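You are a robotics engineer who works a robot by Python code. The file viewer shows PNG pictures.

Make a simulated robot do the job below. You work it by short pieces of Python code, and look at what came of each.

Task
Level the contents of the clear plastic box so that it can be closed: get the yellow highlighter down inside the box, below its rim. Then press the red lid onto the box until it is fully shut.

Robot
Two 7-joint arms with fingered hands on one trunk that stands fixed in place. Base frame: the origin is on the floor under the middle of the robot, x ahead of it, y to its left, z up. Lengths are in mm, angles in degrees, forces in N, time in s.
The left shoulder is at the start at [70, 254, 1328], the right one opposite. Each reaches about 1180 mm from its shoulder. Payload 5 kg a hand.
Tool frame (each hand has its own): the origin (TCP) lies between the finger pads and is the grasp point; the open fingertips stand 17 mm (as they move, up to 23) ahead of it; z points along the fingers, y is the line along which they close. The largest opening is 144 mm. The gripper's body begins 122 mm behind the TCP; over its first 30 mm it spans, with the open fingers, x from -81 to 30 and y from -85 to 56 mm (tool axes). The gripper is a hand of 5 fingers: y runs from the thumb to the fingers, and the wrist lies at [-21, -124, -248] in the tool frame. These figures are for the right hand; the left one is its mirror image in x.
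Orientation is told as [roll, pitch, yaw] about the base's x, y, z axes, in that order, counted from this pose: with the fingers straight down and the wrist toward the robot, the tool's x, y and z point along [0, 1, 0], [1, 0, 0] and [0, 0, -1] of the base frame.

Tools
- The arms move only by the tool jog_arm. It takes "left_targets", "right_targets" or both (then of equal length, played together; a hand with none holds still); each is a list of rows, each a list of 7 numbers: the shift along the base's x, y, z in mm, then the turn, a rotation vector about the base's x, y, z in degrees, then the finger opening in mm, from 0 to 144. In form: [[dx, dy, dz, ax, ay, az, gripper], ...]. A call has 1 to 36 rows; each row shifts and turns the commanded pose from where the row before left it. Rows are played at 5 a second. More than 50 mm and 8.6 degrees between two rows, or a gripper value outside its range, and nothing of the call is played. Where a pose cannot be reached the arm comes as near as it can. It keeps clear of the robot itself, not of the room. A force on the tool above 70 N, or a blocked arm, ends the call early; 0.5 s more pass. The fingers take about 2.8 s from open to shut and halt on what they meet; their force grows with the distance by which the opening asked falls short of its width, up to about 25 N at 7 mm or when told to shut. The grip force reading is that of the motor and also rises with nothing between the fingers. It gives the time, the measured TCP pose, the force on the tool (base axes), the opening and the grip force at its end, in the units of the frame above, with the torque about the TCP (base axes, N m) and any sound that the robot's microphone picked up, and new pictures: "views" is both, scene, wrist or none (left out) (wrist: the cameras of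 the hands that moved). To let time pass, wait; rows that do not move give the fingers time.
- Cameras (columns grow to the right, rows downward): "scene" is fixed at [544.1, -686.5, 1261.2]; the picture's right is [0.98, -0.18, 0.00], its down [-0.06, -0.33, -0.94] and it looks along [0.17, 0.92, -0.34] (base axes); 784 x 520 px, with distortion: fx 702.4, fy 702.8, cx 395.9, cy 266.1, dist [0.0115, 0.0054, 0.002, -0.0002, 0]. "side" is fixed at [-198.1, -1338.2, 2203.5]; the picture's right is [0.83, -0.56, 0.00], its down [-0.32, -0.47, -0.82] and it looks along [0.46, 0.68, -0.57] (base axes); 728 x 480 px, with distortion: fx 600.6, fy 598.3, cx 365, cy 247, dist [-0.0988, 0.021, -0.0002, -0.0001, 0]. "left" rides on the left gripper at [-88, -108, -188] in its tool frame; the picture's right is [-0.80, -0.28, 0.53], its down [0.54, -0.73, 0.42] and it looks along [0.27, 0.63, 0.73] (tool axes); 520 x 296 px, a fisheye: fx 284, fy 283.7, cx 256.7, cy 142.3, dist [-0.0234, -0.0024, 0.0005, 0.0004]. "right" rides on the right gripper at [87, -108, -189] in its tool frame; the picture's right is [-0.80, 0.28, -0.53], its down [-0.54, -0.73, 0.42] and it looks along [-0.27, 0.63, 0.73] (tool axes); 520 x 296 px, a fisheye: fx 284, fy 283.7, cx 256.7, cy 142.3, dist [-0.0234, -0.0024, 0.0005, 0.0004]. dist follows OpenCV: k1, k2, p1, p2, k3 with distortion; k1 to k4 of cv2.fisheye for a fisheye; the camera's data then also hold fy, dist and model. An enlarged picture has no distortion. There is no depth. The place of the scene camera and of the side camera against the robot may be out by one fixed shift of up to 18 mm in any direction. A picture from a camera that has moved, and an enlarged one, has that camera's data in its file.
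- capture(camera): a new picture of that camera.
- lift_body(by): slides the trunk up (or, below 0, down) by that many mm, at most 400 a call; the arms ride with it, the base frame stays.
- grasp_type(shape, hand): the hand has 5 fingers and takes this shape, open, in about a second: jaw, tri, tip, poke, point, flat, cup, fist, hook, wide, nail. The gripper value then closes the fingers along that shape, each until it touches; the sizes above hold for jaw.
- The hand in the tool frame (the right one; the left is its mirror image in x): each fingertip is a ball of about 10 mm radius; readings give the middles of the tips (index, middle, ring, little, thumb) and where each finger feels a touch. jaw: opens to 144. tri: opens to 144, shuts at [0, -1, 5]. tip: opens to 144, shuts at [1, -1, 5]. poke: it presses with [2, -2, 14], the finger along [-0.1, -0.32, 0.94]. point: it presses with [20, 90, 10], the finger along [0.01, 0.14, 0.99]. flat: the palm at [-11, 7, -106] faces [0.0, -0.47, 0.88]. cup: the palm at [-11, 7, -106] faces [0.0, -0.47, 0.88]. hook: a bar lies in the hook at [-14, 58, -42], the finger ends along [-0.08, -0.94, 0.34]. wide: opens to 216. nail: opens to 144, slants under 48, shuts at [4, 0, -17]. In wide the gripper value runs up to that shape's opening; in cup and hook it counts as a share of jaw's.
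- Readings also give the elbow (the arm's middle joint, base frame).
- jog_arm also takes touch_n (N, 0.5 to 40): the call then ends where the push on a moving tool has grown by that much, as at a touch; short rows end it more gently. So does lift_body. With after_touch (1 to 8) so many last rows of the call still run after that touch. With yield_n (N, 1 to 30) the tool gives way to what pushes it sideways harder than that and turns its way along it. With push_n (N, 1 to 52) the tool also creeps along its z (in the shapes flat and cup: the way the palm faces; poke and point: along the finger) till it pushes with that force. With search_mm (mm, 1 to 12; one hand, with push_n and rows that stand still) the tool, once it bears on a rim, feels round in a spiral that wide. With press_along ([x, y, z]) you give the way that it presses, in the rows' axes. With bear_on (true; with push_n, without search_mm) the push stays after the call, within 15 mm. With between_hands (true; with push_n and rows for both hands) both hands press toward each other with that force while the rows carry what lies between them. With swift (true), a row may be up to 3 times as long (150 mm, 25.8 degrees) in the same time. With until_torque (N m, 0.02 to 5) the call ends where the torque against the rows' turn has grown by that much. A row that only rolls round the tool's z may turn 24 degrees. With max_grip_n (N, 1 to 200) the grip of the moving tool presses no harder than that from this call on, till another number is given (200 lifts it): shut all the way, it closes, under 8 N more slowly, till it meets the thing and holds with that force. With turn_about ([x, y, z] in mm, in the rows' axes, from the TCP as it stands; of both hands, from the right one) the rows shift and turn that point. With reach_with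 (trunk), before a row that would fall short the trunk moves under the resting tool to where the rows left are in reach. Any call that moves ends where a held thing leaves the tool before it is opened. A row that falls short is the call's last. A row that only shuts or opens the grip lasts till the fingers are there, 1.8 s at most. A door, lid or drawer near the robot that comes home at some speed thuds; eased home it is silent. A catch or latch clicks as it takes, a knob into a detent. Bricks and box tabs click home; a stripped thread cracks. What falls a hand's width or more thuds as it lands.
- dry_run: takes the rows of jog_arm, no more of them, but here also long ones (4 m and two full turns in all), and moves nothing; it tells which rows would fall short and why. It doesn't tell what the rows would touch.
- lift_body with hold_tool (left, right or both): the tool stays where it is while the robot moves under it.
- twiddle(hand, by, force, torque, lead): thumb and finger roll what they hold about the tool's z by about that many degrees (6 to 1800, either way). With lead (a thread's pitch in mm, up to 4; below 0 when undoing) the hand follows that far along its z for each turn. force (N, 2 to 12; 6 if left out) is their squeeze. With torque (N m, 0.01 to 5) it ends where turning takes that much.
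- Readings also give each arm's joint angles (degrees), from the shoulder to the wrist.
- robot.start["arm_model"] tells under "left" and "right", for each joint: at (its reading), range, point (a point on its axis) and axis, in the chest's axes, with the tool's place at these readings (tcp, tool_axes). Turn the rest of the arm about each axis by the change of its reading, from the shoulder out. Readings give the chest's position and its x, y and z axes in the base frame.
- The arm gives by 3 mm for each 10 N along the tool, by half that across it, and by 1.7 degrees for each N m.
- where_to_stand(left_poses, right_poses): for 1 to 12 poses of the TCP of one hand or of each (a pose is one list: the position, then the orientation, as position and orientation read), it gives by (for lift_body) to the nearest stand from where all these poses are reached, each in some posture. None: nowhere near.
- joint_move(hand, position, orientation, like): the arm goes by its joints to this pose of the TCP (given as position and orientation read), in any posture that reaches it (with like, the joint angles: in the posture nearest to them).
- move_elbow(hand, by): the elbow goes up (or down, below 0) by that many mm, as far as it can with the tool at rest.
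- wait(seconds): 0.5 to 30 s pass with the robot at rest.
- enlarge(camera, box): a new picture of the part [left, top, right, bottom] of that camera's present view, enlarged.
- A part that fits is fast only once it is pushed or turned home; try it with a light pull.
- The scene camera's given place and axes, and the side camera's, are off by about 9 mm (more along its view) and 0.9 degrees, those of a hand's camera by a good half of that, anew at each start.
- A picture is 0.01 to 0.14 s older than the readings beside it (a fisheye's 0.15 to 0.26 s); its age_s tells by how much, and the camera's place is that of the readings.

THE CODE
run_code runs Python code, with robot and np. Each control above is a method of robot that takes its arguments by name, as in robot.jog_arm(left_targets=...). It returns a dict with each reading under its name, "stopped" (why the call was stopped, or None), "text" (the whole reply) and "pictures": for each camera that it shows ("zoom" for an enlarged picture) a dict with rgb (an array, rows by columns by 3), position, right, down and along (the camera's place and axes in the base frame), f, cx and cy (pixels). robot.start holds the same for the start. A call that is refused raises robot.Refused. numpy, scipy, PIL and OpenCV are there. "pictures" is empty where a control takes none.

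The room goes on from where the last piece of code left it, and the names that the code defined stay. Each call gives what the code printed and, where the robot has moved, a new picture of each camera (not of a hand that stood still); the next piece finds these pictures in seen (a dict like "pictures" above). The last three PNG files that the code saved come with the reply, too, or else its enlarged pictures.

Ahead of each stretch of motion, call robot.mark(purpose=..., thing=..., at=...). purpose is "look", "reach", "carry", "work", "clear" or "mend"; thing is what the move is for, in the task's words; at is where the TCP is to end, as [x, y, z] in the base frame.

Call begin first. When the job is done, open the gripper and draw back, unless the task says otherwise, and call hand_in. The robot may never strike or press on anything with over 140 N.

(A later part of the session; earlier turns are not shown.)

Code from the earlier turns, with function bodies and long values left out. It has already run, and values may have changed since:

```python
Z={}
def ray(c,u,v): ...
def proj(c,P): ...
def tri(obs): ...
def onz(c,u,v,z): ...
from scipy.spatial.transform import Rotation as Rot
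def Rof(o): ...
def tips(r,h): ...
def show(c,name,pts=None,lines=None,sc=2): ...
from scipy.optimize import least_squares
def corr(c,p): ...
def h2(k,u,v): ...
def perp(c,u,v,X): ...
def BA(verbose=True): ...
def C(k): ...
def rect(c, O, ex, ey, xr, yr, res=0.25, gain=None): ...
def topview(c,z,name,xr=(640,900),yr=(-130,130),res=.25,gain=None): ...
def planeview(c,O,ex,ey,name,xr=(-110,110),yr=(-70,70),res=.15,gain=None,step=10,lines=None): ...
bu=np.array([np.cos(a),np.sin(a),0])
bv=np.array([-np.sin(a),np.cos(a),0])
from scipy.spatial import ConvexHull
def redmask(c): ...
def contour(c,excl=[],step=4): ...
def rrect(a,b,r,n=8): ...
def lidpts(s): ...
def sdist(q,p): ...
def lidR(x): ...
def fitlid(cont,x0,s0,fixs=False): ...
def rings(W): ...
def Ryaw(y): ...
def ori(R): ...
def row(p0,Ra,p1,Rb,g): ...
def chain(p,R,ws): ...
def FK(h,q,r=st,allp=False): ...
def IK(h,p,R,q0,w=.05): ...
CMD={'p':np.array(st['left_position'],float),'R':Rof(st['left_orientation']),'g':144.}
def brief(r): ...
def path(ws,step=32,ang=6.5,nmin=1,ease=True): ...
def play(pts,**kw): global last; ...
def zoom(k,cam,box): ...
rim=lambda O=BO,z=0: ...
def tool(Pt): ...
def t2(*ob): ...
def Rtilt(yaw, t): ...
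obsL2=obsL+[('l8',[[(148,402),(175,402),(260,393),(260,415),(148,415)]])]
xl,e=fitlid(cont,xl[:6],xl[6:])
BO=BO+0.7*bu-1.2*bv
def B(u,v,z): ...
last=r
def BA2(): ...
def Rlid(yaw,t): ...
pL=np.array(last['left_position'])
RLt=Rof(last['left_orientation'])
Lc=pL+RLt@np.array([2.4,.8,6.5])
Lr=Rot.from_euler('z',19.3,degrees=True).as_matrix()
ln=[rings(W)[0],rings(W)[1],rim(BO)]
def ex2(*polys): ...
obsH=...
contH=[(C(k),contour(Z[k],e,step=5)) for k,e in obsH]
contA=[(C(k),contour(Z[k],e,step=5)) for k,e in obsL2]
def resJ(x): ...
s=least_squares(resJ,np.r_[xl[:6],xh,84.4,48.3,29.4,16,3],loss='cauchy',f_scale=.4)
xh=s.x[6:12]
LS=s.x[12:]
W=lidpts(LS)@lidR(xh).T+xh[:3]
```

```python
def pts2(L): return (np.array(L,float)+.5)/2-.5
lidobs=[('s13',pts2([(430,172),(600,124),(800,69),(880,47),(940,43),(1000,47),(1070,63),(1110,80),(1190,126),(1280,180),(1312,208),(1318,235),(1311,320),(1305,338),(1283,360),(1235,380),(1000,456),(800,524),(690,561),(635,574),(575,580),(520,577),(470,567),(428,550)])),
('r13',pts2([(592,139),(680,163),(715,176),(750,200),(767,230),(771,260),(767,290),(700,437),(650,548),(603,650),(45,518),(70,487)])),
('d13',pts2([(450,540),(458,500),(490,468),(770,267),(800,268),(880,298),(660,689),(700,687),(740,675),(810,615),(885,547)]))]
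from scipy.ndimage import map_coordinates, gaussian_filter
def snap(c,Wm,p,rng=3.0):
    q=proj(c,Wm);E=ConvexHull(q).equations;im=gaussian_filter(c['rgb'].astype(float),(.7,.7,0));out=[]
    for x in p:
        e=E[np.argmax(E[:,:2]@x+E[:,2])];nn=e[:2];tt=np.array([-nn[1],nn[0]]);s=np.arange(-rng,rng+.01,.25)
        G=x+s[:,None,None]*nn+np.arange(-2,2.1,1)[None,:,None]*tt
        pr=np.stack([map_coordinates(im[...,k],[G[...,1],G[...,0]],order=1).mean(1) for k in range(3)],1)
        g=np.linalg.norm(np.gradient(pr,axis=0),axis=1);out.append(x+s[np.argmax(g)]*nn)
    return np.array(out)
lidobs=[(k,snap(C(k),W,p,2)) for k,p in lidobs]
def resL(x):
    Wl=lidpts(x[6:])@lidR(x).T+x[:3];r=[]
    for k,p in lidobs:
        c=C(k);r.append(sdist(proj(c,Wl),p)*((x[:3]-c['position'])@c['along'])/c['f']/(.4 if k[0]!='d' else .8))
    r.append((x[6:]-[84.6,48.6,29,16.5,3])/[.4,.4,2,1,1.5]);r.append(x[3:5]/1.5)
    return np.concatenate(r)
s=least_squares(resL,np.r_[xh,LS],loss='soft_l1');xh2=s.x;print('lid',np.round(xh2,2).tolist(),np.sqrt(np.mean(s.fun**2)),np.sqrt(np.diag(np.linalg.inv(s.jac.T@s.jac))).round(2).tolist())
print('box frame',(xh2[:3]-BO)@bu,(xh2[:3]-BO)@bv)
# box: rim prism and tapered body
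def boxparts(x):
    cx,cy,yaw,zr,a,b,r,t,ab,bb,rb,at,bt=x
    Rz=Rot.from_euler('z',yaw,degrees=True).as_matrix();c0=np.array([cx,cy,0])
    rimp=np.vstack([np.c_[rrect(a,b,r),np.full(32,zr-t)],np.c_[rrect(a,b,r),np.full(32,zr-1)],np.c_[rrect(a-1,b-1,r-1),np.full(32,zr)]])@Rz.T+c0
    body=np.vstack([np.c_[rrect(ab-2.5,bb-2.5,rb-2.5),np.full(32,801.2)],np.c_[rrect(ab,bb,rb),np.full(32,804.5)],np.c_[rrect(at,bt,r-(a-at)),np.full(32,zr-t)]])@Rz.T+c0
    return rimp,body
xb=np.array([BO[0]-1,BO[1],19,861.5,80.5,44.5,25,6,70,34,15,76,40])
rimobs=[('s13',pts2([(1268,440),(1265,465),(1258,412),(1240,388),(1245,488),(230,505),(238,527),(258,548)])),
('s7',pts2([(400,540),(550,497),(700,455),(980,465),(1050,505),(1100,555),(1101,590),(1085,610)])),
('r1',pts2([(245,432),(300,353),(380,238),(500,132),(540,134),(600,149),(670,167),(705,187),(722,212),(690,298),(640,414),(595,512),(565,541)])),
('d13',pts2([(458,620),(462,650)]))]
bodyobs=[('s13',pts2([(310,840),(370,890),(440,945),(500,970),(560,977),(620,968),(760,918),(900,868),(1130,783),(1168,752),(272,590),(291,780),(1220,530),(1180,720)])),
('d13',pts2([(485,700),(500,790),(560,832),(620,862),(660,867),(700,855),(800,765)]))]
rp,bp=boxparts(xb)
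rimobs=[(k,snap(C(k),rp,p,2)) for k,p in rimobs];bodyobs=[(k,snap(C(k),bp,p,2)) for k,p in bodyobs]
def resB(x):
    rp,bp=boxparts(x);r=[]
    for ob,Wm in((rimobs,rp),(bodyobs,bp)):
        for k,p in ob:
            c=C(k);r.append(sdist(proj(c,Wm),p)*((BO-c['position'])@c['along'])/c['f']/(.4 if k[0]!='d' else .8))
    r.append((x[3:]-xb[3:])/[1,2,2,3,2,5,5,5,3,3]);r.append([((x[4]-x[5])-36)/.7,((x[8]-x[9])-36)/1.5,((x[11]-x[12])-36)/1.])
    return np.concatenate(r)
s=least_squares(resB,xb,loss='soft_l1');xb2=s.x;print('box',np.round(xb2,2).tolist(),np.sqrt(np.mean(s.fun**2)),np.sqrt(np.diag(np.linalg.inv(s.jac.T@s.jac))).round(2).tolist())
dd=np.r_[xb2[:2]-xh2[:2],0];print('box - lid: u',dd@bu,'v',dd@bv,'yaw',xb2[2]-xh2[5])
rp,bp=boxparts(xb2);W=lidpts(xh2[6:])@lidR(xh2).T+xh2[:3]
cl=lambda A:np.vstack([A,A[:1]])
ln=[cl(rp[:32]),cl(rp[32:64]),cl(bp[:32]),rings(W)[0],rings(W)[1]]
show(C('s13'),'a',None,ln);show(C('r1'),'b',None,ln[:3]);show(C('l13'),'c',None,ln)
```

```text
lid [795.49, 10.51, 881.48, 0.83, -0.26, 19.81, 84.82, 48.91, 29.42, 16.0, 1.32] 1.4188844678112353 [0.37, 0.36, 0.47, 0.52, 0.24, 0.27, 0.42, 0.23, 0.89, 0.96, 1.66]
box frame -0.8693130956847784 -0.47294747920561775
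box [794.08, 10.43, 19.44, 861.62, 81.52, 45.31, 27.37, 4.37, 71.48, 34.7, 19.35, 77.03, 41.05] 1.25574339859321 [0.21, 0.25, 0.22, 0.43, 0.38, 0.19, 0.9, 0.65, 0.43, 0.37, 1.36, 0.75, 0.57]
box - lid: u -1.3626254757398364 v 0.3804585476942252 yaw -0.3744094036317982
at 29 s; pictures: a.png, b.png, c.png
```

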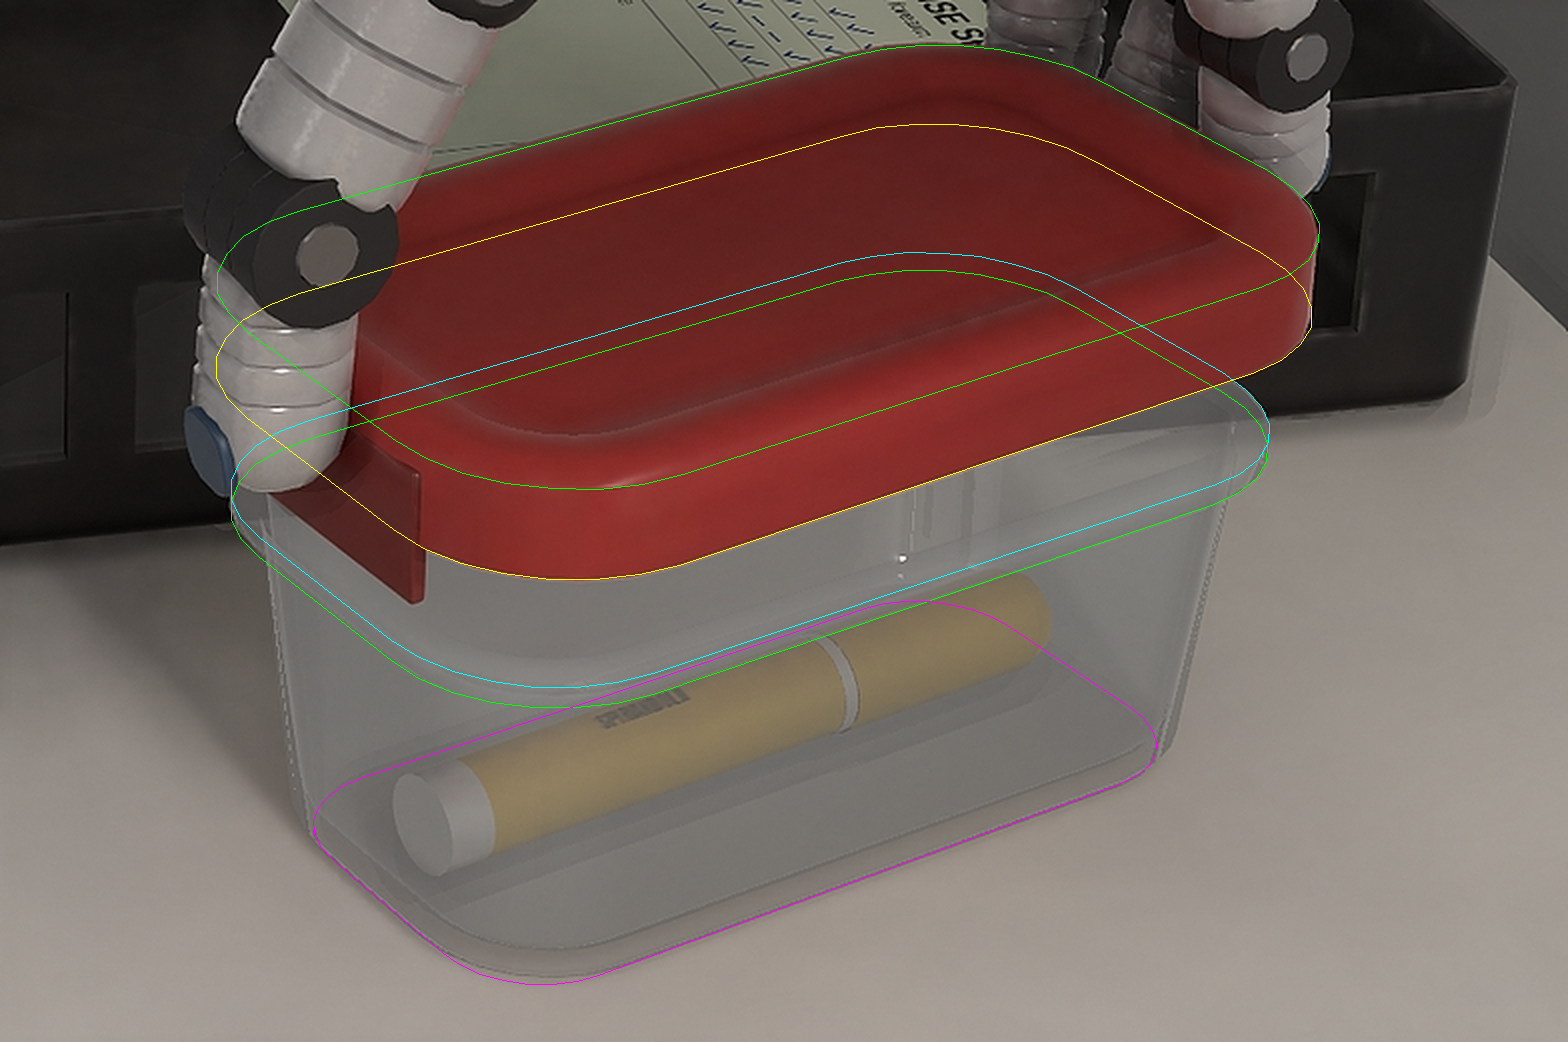

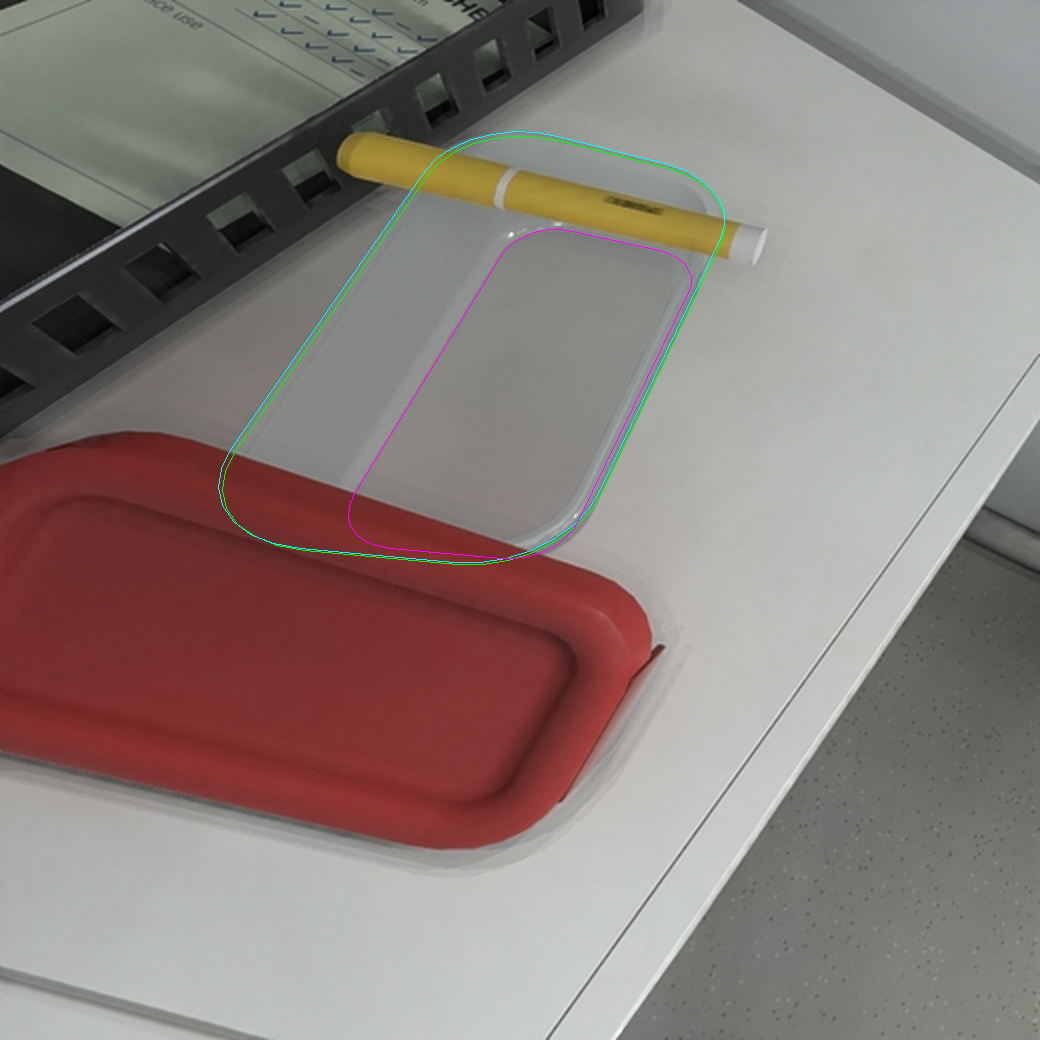

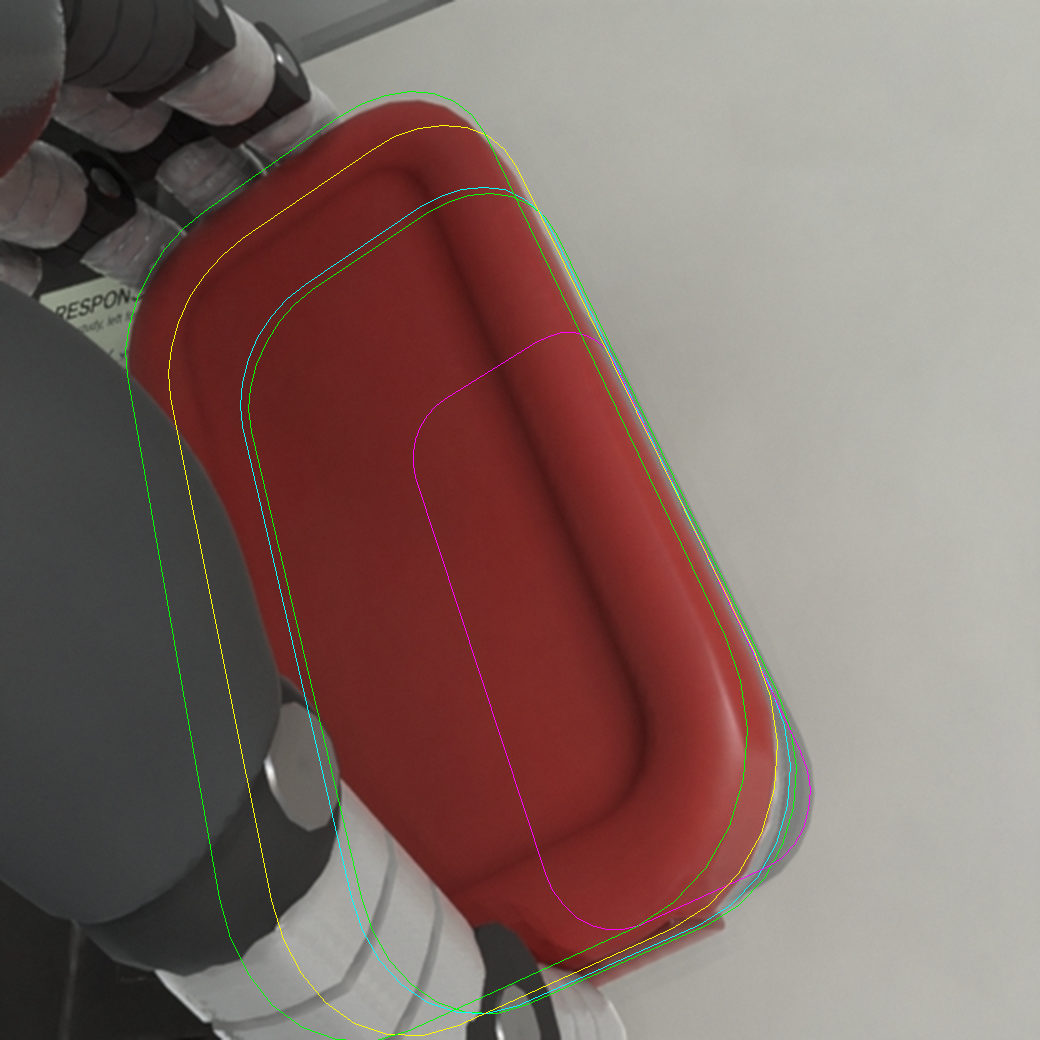

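```python
dR=Rot.from_euler('z',19.35,degrees=True).as_matrix()@Rot.from_euler('xyz',[.65,-.26,19.8],degrees=True).as_matrix().T
R=dR@CMD['R'];p=CMD['p']-1.3*bu+0.3*bv
robot.mark(purpose='carry',thing='red lid',at=[float(p[0]),float(p[1]),858.])
pts=[(p+[0,0,-z],R,162) for z in (3,8,12,15,17.5,20,22,24,26,28,30,32,34)]
r=play(pts,touch_n=3)
show(zoom('s15','scene',[410,320,590,460]),'a',None,ln[:3])
show(zoom('r15','right',[0,100,110,230]),'b',None,ln[:3])
```

```text
13 rows
time_s: 31.7
left_position: [794.0, 8.9, 869.0]
left_orientation: [-0.4, 0.0, 18.6]
left_wrist_force: [-0.2, 0.4, 1.0]
left_moment: [0.02, -0.07, -0.01]
left_grip_width: 165.7
left_gripper_force: 12.6
left_shape: wide
left_fingertips: [[-8.9, 93.8, -2.6], [15.2, 93.5, -0.9], [39.3, 88.3, -3.4], [60.8, 84.9, -29.6], [0.7, -92.7, -3.2]]
left_touch: [[-9.1, 86.0, -7.0], [14.5, 85.1, -1.2], -, -, [0.6, -83.7, -3.6]]
left_joint angles: [39.4, 8.3, -45.7, 91.6, 0.7, -95.5, 60.4]
left_elbow: [386.1, 296.2, 983.3]
right_position: [794.5, -253.0, 1118.5]
right_orientation: [0.2, 0.2, 0.0]
right_wrist_force: [0.3, -0.1, -0.2]
right_moment: [-0.02, 0.0, 0.01]
right_grip_width: 143.6
right_gripper_force: 0.0
right_shape: jaw
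right_fingertips: [[8.7, 80.9, 4.6], [-15.9, 81.8, 6.1], [-39.5, 83.1, -0.6], [-61.0, 79.8, -26.1], [-0.6, -83.3, 2.8]]
right_joint angles: [73.9, 49.3, -63.4, 106.7, -125.7, 83.5, -128.6]
right_elbow: [391.1, -588.1, 1252.4]
left joints allow a turn about the tool's z of: [180.0, -50.0]
trunk travel left (down, up): [-426.0, 514.0]
chest position: [8.0, -1.7, 1327.8]
chest axes: [[1.0, 0.0, -0.0059], [0.0, 1.0, 0.0016], [0.0059, -0.0016, 1.0]]
stopped in row 10 (left hand): the force on the tool changed by as much as was asked; the commanded pose now lies on the row's line, as far along as the tool got
at 32 s; pictures: scene, left, side, a.png, b.png
```

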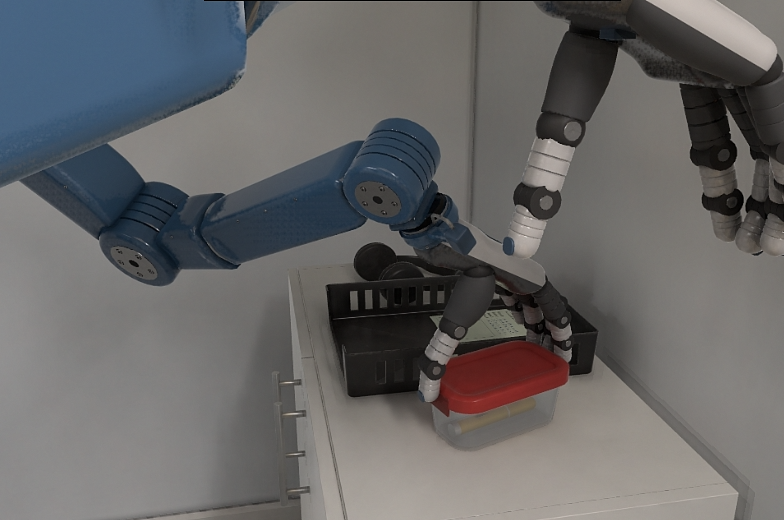

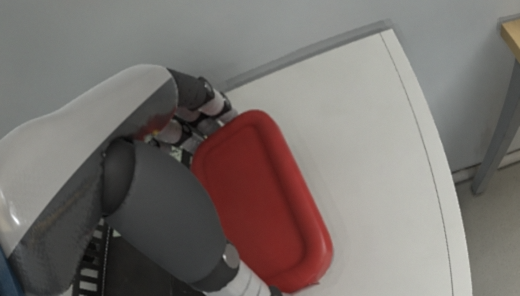

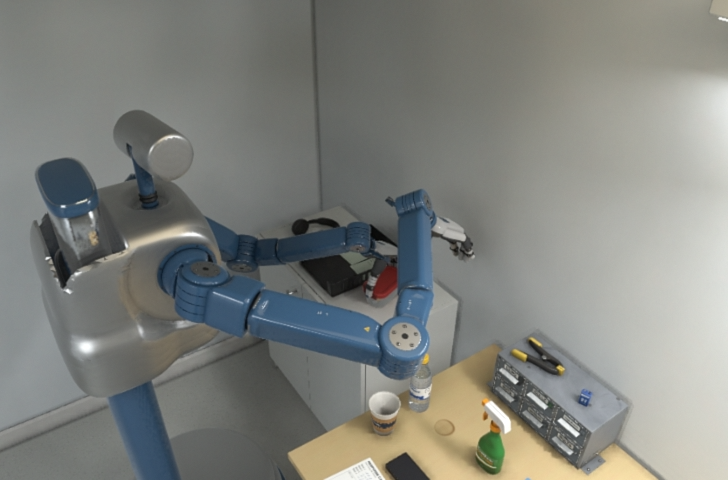

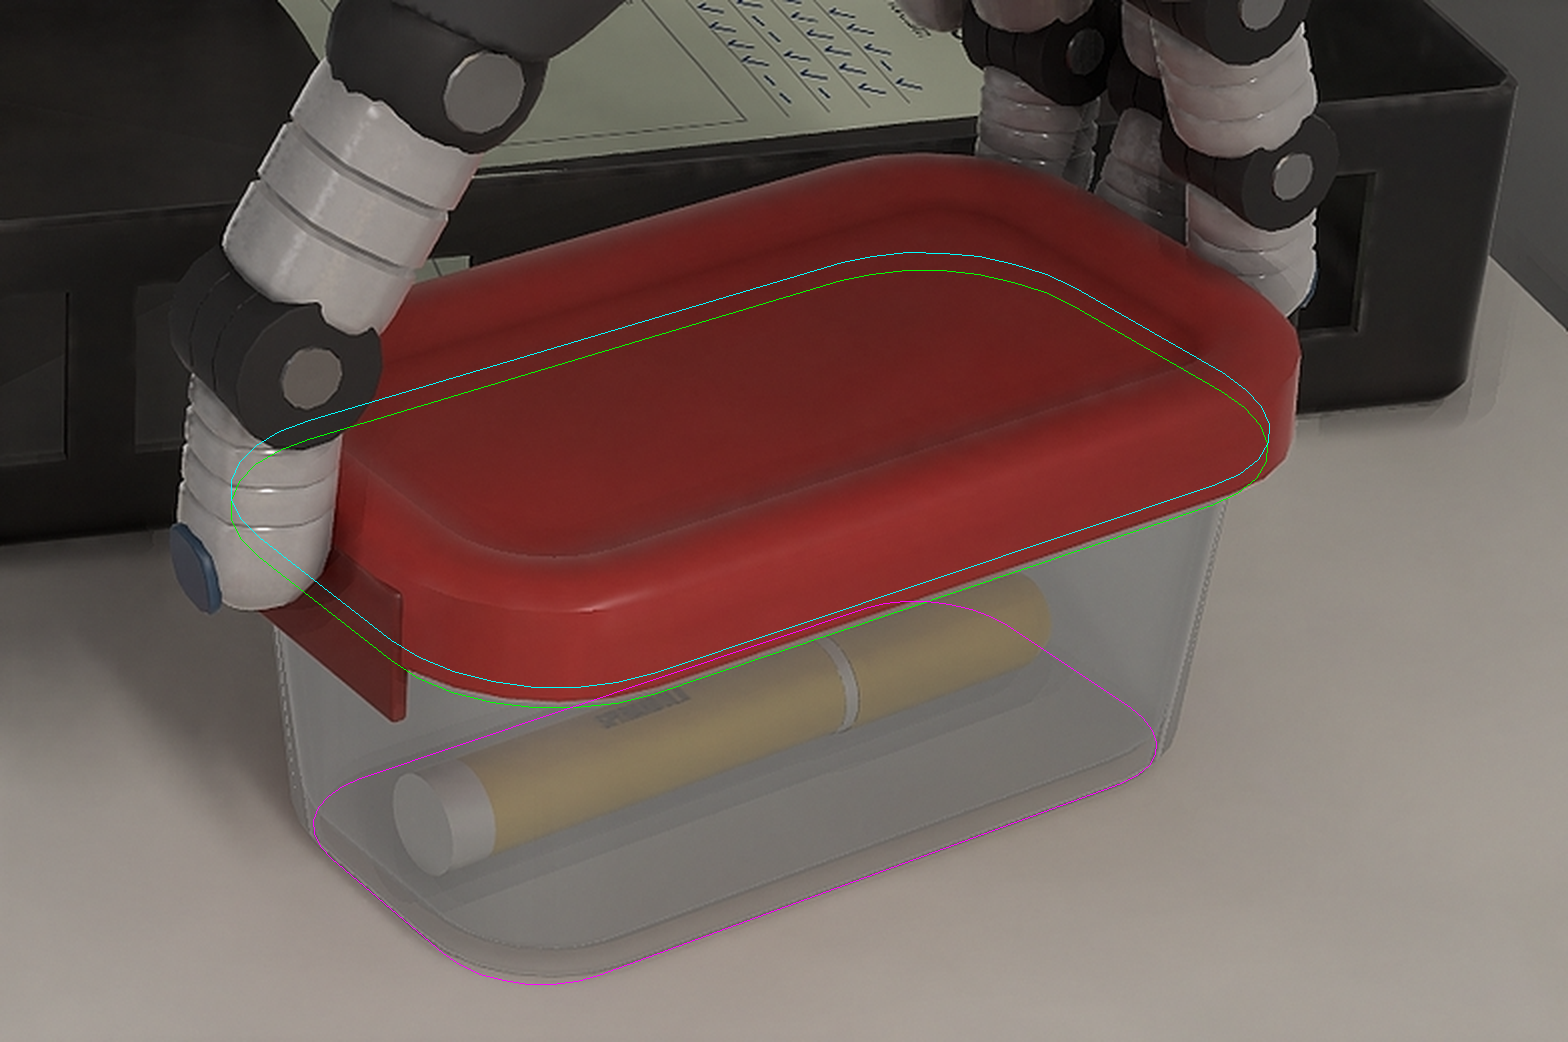

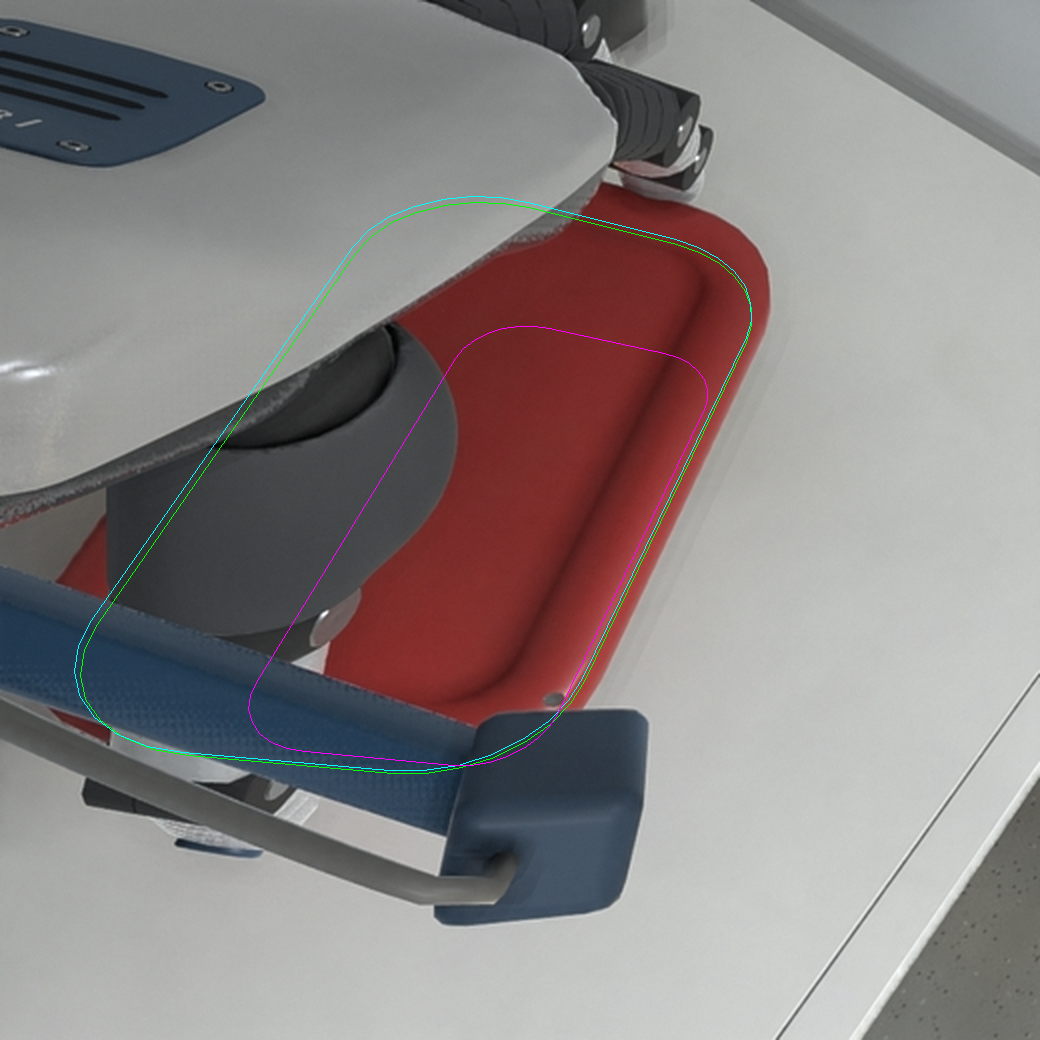

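```python
zoom('d15','side',[345,240,425,315]);zoom('l15','left',[180,90,370,296])
def refit(obs,x0,shape,rng=2.5):
    W0=lidpts(shape)@lidR(x0).T+x0[:3]
    ob=[(k,snap(C(k),W0,p,rng)) for k,p in obs]
    def rs(x):
        Wl=lidpts(shape)@lidR(x).T+x[:3];r=[]
        for k,p in ob:
            c=C(k);r.append(sdist(proj(c,Wl),p)*((x[:3]-c['position'])@c['along'])/c['f']/(.4 if k[0]!='d' else .8))
        r.append(x[3:5]/3)
        return np.concatenate(r)
    s=least_squares(rs,x0[:6],loss='soft_l1');x=s.x
    dd=np.r_[x[:2]-xb2[:2],0];print('lid',np.round(x,2).tolist(),'rms',round(float(np.sqrt(np.mean(s.fun**2))),2),'| lid - box: u %.2f v %.2f yaw %.2f dz %.2f'%(dd@bu,dd@bv,x[5]-xb2[2],x[2]-xb2[3]))
    return x
def onhull(k,x,shape,p):
    q=proj(C(k),lidpts(shape)@lidR(x).T+x[:3]);E=ConvexHull(q).equations;out=[]
    for a in p:
        d=E[:,:2]@a+E[:,2];i=np.argmax(d);out.append(a-d[i]*E[i,:2])
    return np.array(out)
shape=xh2[6:]
xa=refit(lidobs,xh2[:6],shape,1)
x0=np.r_[794.2,10,861,0.3,0,19.4]
def carry(kold,knew,xold,xnew):
    p=dict(lidobs)[kold]
    sh=proj(C(knew),xnew[:3])-proj(C(kold),xold[:3])
    return (knew,onhull(knew,xnew,shape,p+sh))
ob=[carry('s13','s15',xh2,x0),carry('r13','r15',xh2,x0),carry('d13','d15',xh2,x0)]
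x15=refit(ob,x0,shape,3.5)
W=lidpts(shape)@lidR(x15).T+x15[:3]
show(C('d15'),'a',None,[ln[1],rings(W)[0],rings(W)[1]]);show(C('s15'),'b',None,[ln[1],rings(W)[0],rings(W)[1]])
show(zoom('s16','scene',[490,335,585,425]),'c')
```

```text
lid [795.49, 10.49, 881.48, 0.82, -0.27, 19.75] rms 1.46 | lid - box: u 1.35 v -0.40 yaw 0.31 dz 19.86
lid [793.82, 9.93, 861.76, 0.66, -0.12, 19.48] rms 1.26 | lid - box: u -0.41 v -0.39 yaw 0.04 dz 0.14
at 32 s; pictures: a.png, b.png, c.png
```

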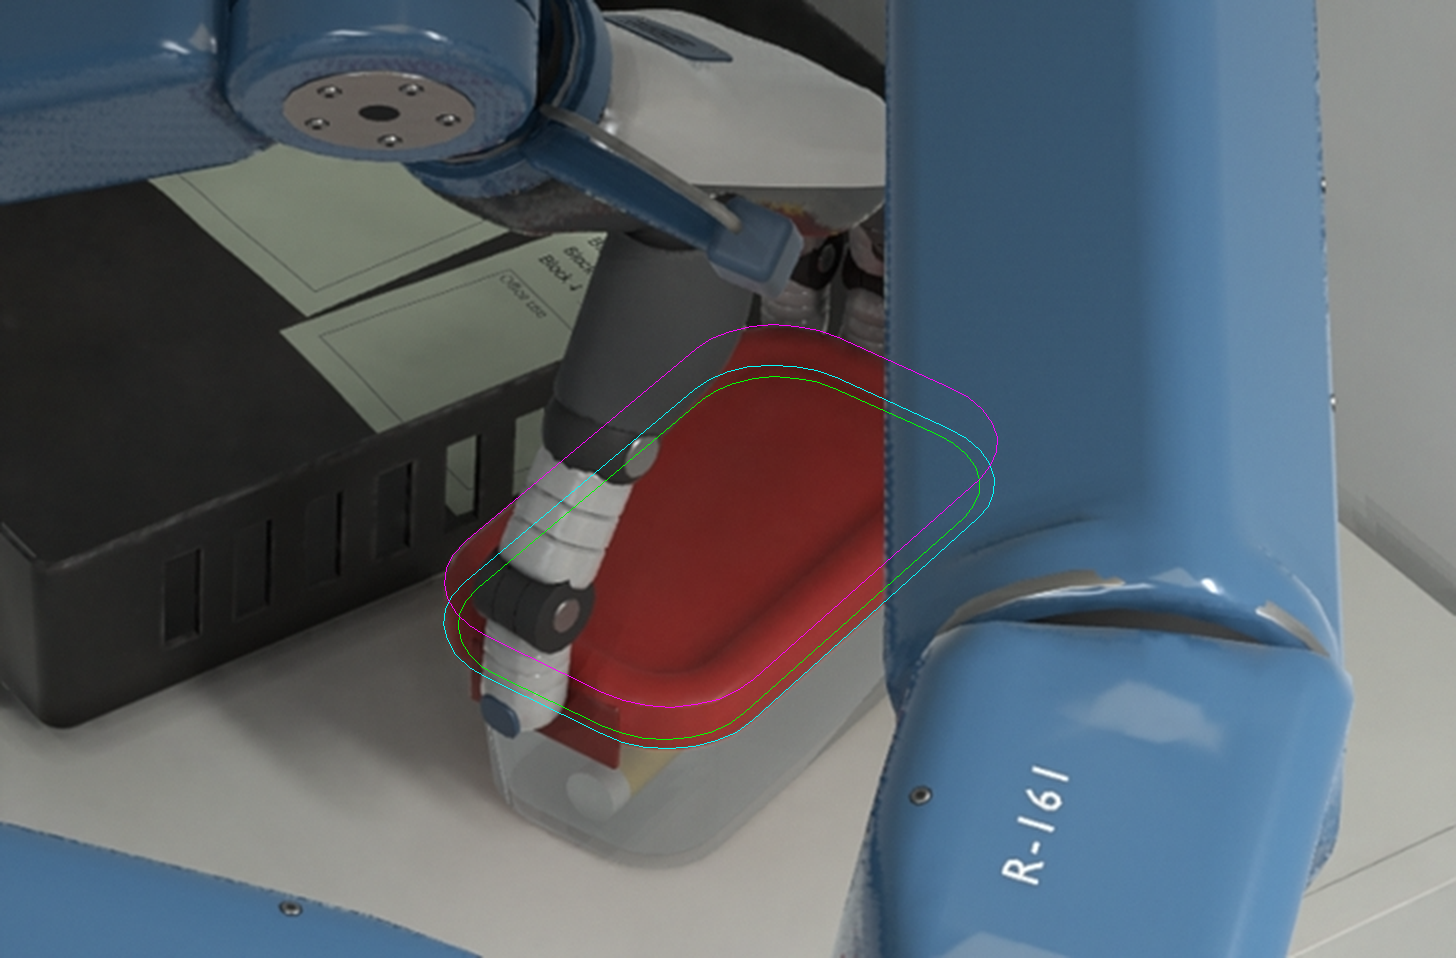

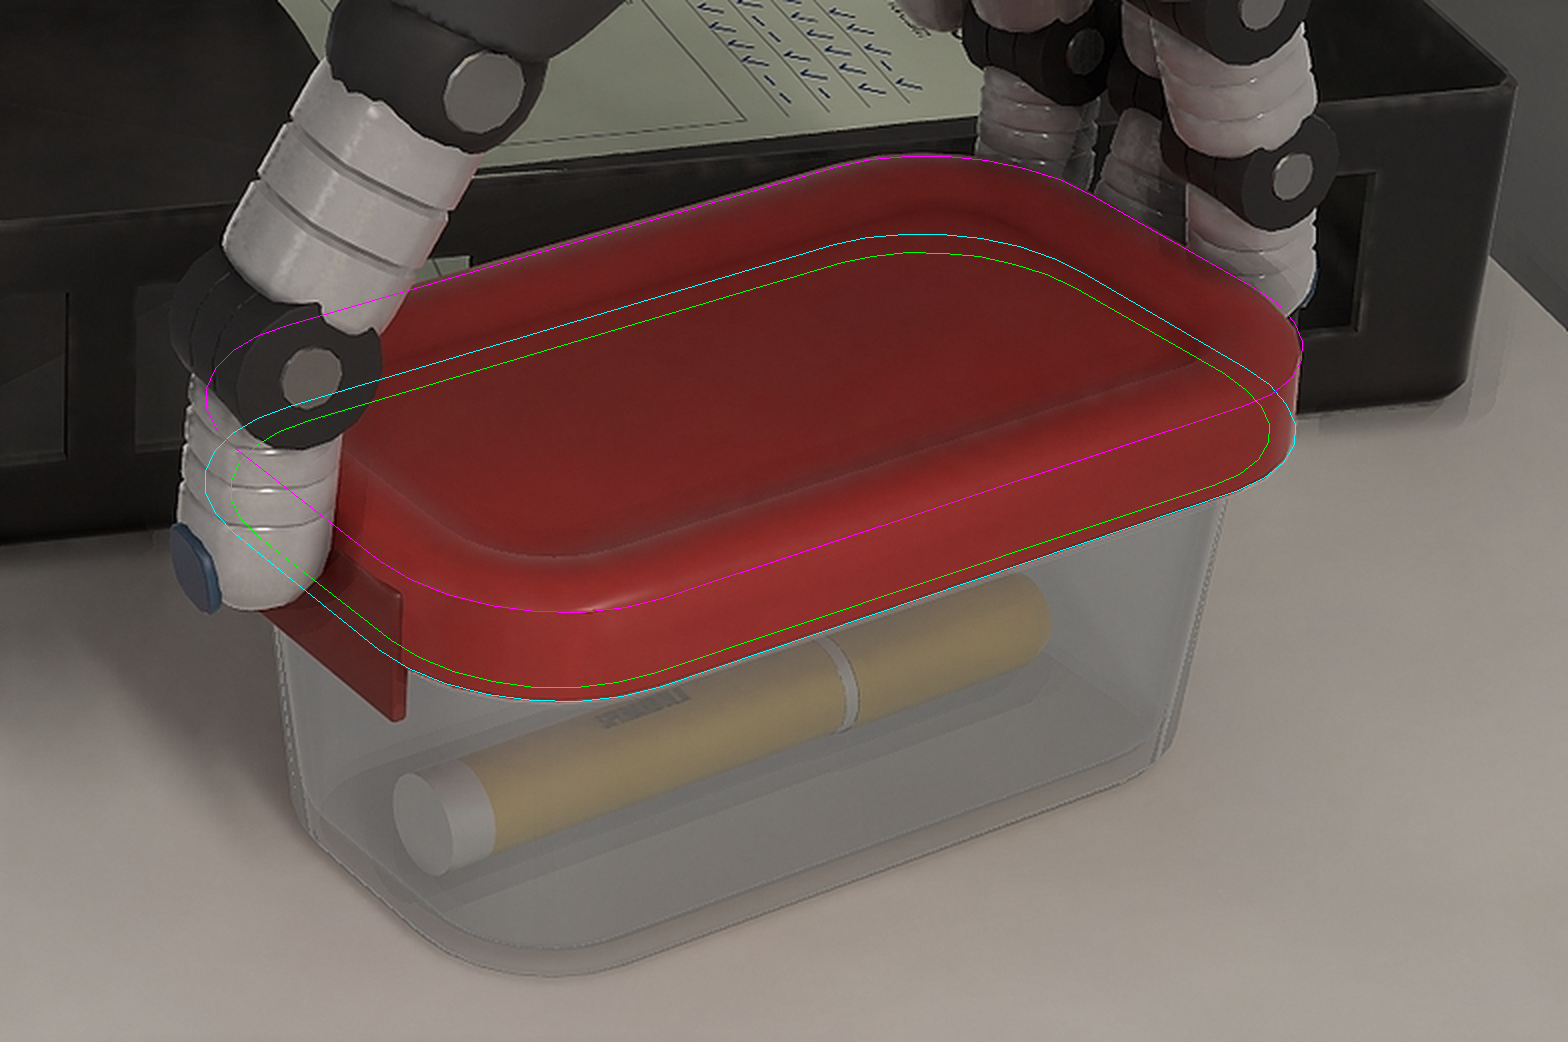

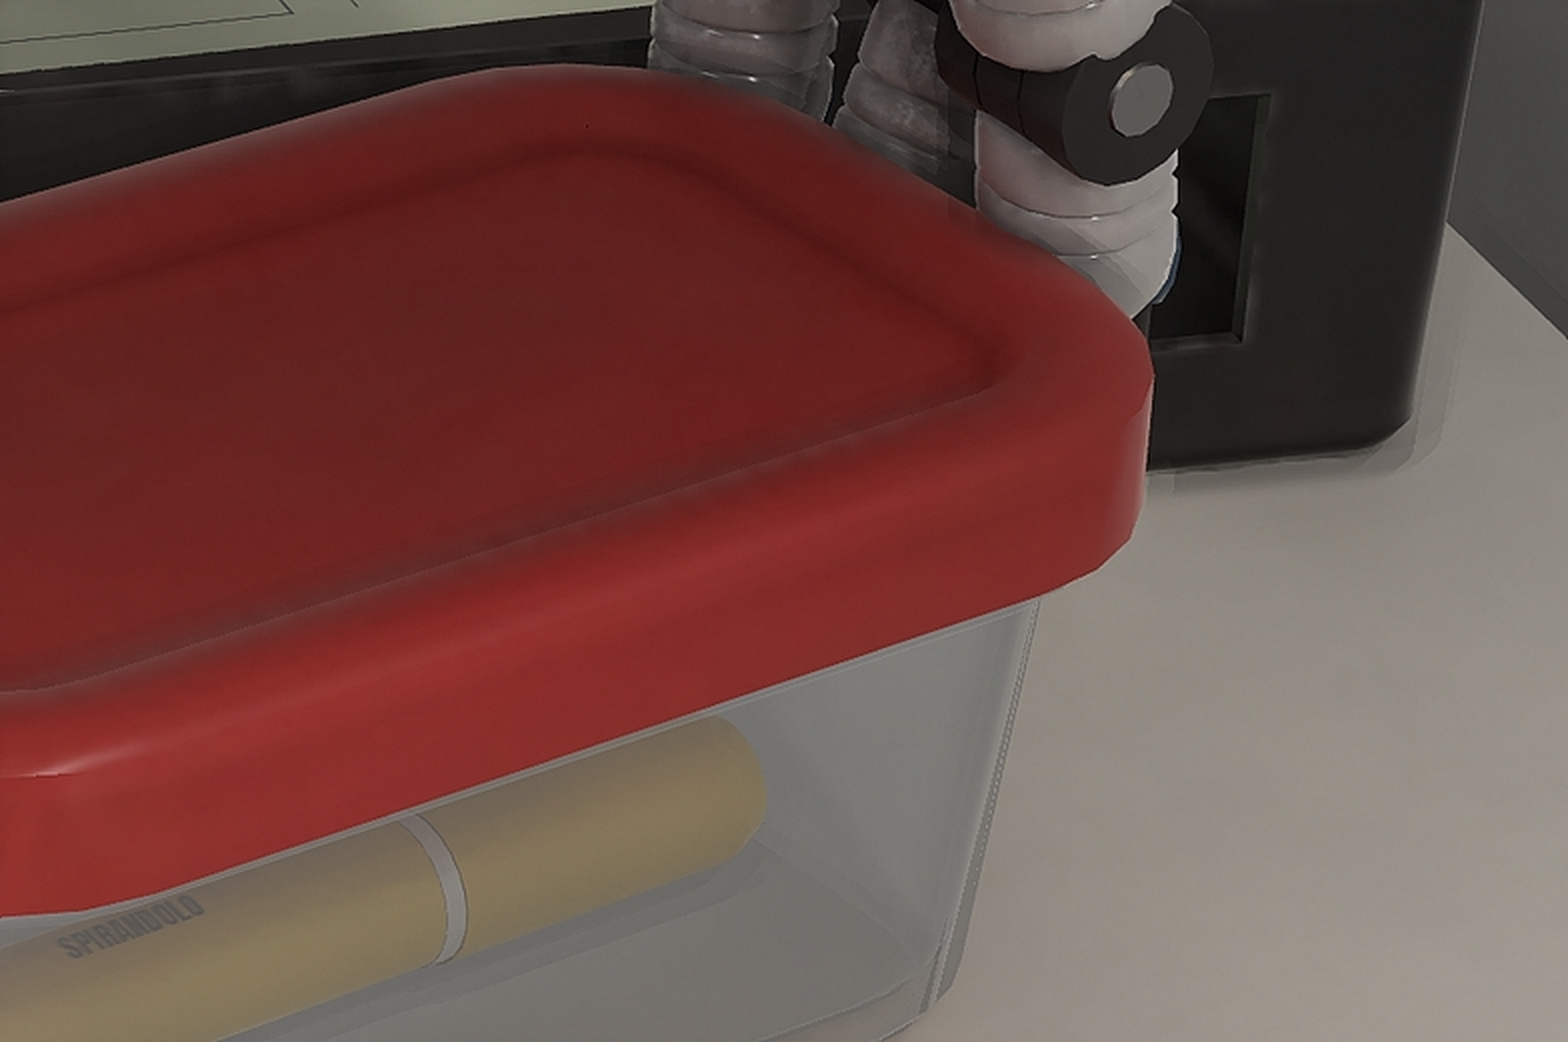

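```python
robot.mark(purpose='work',thing='red lid',at=[794.,9.,858.])
p=CMD['p'].copy();R=CMD['R']
r=play([(p,R,162)]*7,push_n=20,max_grip_n=25)
CMD['p']=np.array(r['left_position'],float)
show(zoom('s17','scene',[410,320,590,460]),'a',None,[rings(W)[0],rings(W)[1]])
```

```text
7 rows
time_s: 33.6
left_position: [794.3, 7.3, 862.1]
left_orientation: [-0.7, -0.9, 18.5]
left_wrist_force: [-5.9, -0.2, 18.3]
left_mean force: [-1.42, -0.72, 13.62]
left_moment: [0.04, -0.25, -0.06]
left_grip_width: 166.5
left_gripper_force: 15.5
left_shape: wide
left_fingertips: [[-8.9, 93.8, -2.6], [15.0, 93.8, -1.3], [39.3, 88.3, -3.4], [60.8, 84.9, -29.6], [0.7, -92.7, -3.2]]
left_touch: [[-8.7, 84.9, -12.8], [15.2, 85.2, -1.2], -, -, [0.3, -83.0, -5.6]]
left_joint angles: [38.8, 8.3, -46.0, 91.0, -0.3, -94.0, 60.9]
left_elbow: [381.6, 295.6, 979.8]
right_position: [793.6, -253.2, 1119.6]
right_orientation: [0.2, 0.1, 0.0]
right_wrist_force: [0.8, 0.4, -0.6]
right_mean force: [0.16, -0.08, 0.14]
right_moment: [-0.04, -0.01, 0.0]
right_grip_width: 143.6
right_gripper_force: 0.0
right_shape: jaw
right_fingertips: [[8.7, 80.9, 4.6], [-15.9, 81.8, 6.1], [-39.5, 83.1, -0.6], [-61.0, 79.8, -26.1], [-0.6, -83.3, 2.8]]
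right_joint angles: [73.9, 49.2, -63.5, 106.5, -125.7, 83.4, -128.7]
right_elbow: [391.1, -588.1, 1252.4]
left joints allow a turn about the tool's z of: [180.0, -50.0]
trunk travel left (down, up): [-426.0, 514.0]
chest position: [5.9, -1.8, 1328.2]
chest axes: [[1.0, 0.0, -0.0041], [0.0, 1.0, 0.0017], [0.0041, -0.0017, 1.0]]
at 34 s; pictures: scene, left, side, a.png
```

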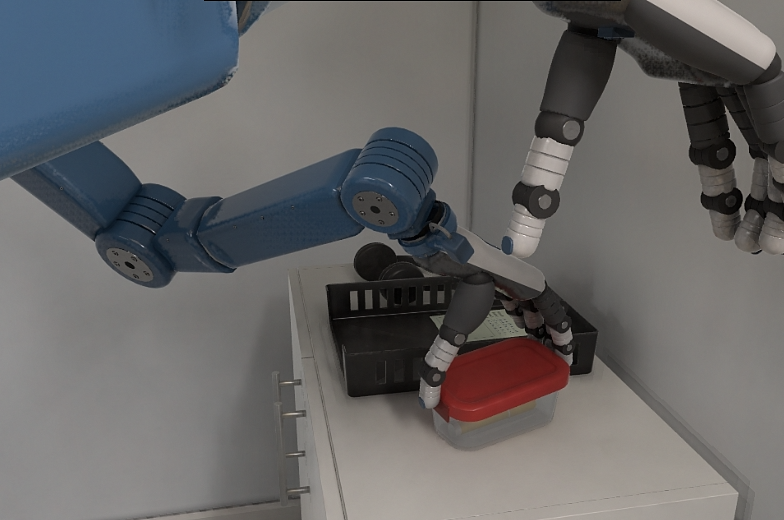

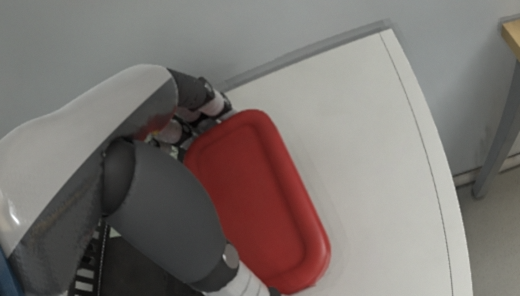

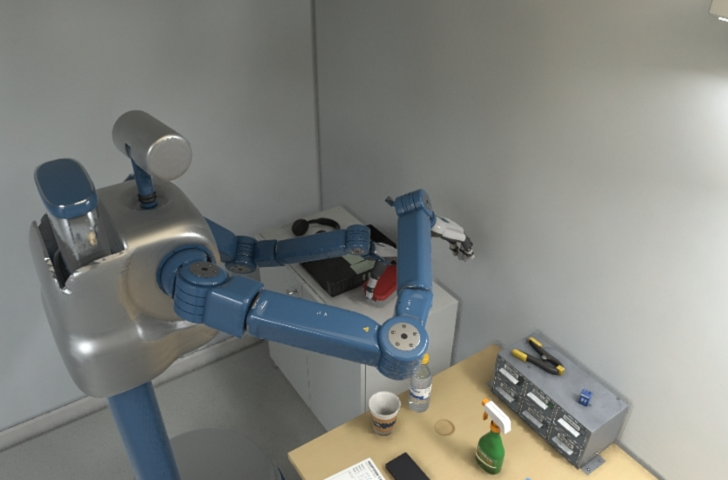

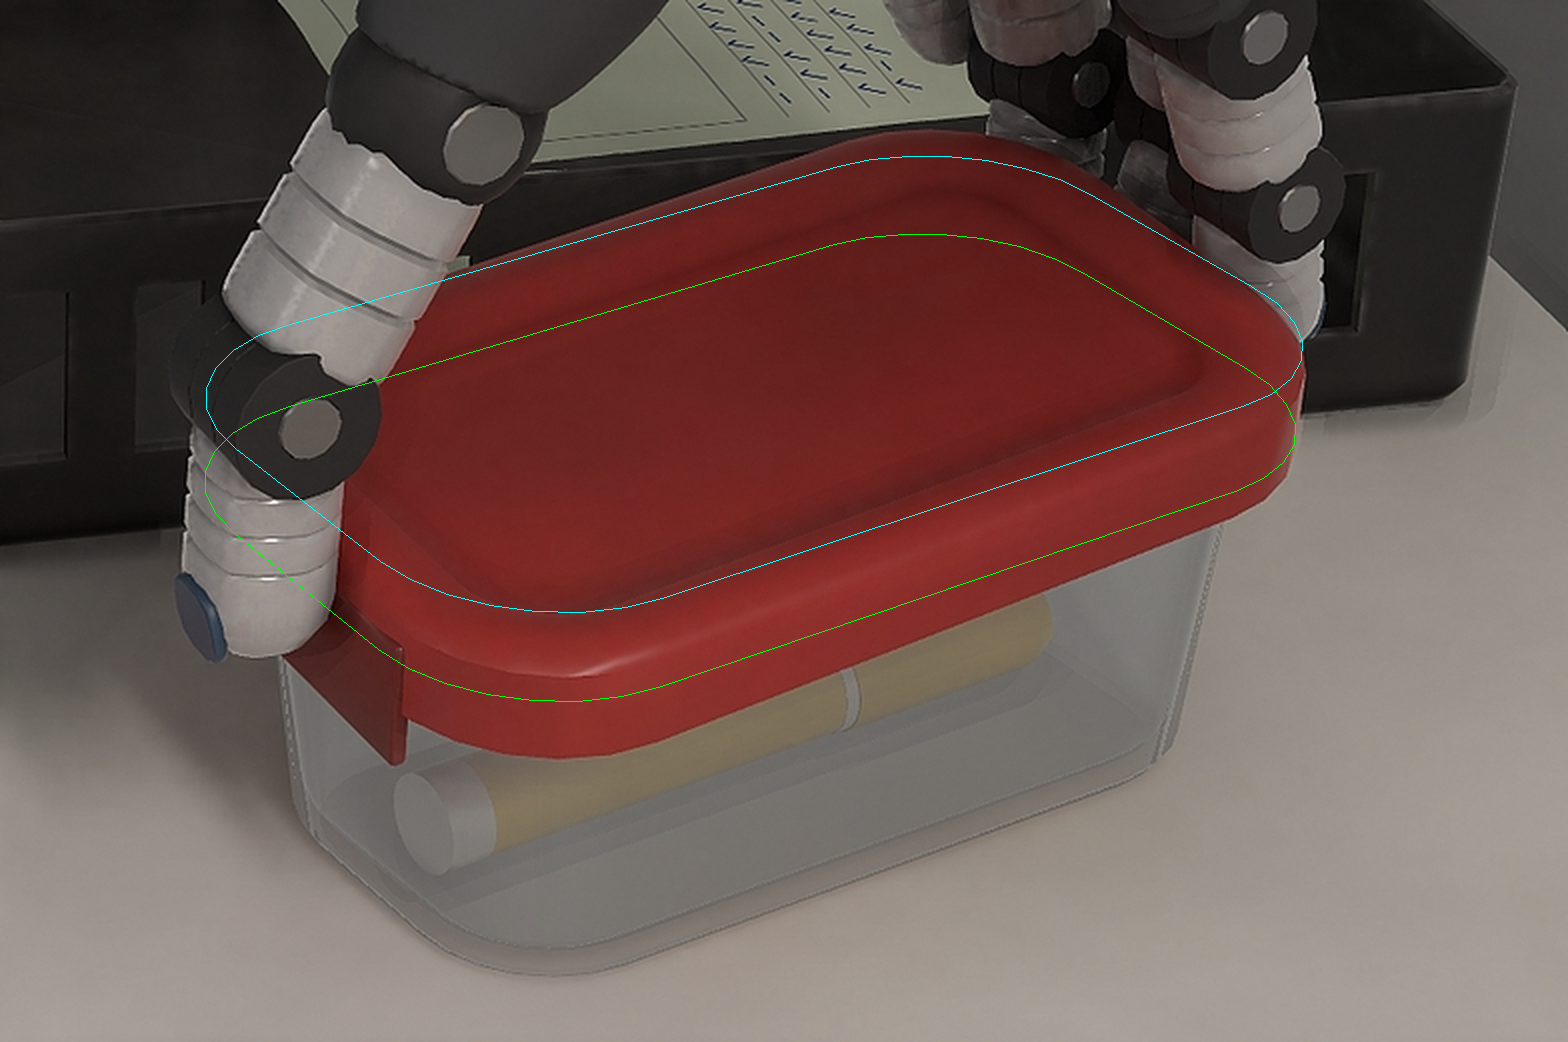

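```python
zoom('d17','side',[345,240,425,315]);zoom('r17','right',[0,100,110,230]);zoom('l17','left',[170,90,370,296])
sob=pts2([(470,268),(640,208),(800,154),(870,135),(930,129),(1000,137),(1060,160),(1110,188),(1190,244),(1270,304),(1300,345),(1306,385),(1290,465),(1275,490),(1235,515),(1000,606),(800,685),(680,733),(620,752),(560,758),(500,752),(450,738),(412,718)])
def rs(x):
    Wl=lidpts(shape)@lidR(x).T+x[:3];c=C('s17')
    return np.r_[sdist(proj(c,Wl),sob)*.35/.4,(x[:2]-x15[:2])/1.5]
x17=least_squares(rs,np.r_[794,9,858,5,-2,19.4]).x;print(x17)
ob=[('s17',sob),carry('r13','r17',xh2,x17),carry('d13','d17',xh2,x17)]
x17=refit(ob,x17,shape,3.5)
W=lidpts(shape)@lidR(x17).T+x17[:3]
for nm,(a_,b_) in {'+u':(83,0),'-u':(-83,0),'+v':(0,47),'-v':(0,-47),'++':(75,39),'--':(-75,-39),'+-':(75,-39),'-+':(-75,39)}.items():
    q=lidR(x17)@[a_,b_,0]+x17[:3];print(nm,round(q[2]-xb2[3],1))
show(C('d17'),'a',None,[ln[1],rings(W)[0],rings(W)[1]]);show(C('r17'),'b',None,[ln[1],rings(W)[0],rings(W)[1]]);show(C('l17'),'c',None,[ln[1],rings(W)[0],rings(W)[1]])
```

```text
[793.8   9.8 859.7   6.4  -2.6  19.5]
lid [794.3, 10.57, 859.34, 6.4, -2.9, 19.23] rms 1.19 | lid - box: u 0.25 v 0.06 yaw -0.21 dz -2.28
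+u 1.9
-u -6.5
+v 3.0
-v -7.5
++ 5.9
-- -10.4
+- -2.8
-+ -1.7
at 34 s; pictures: a.png, b.png, c.png
```

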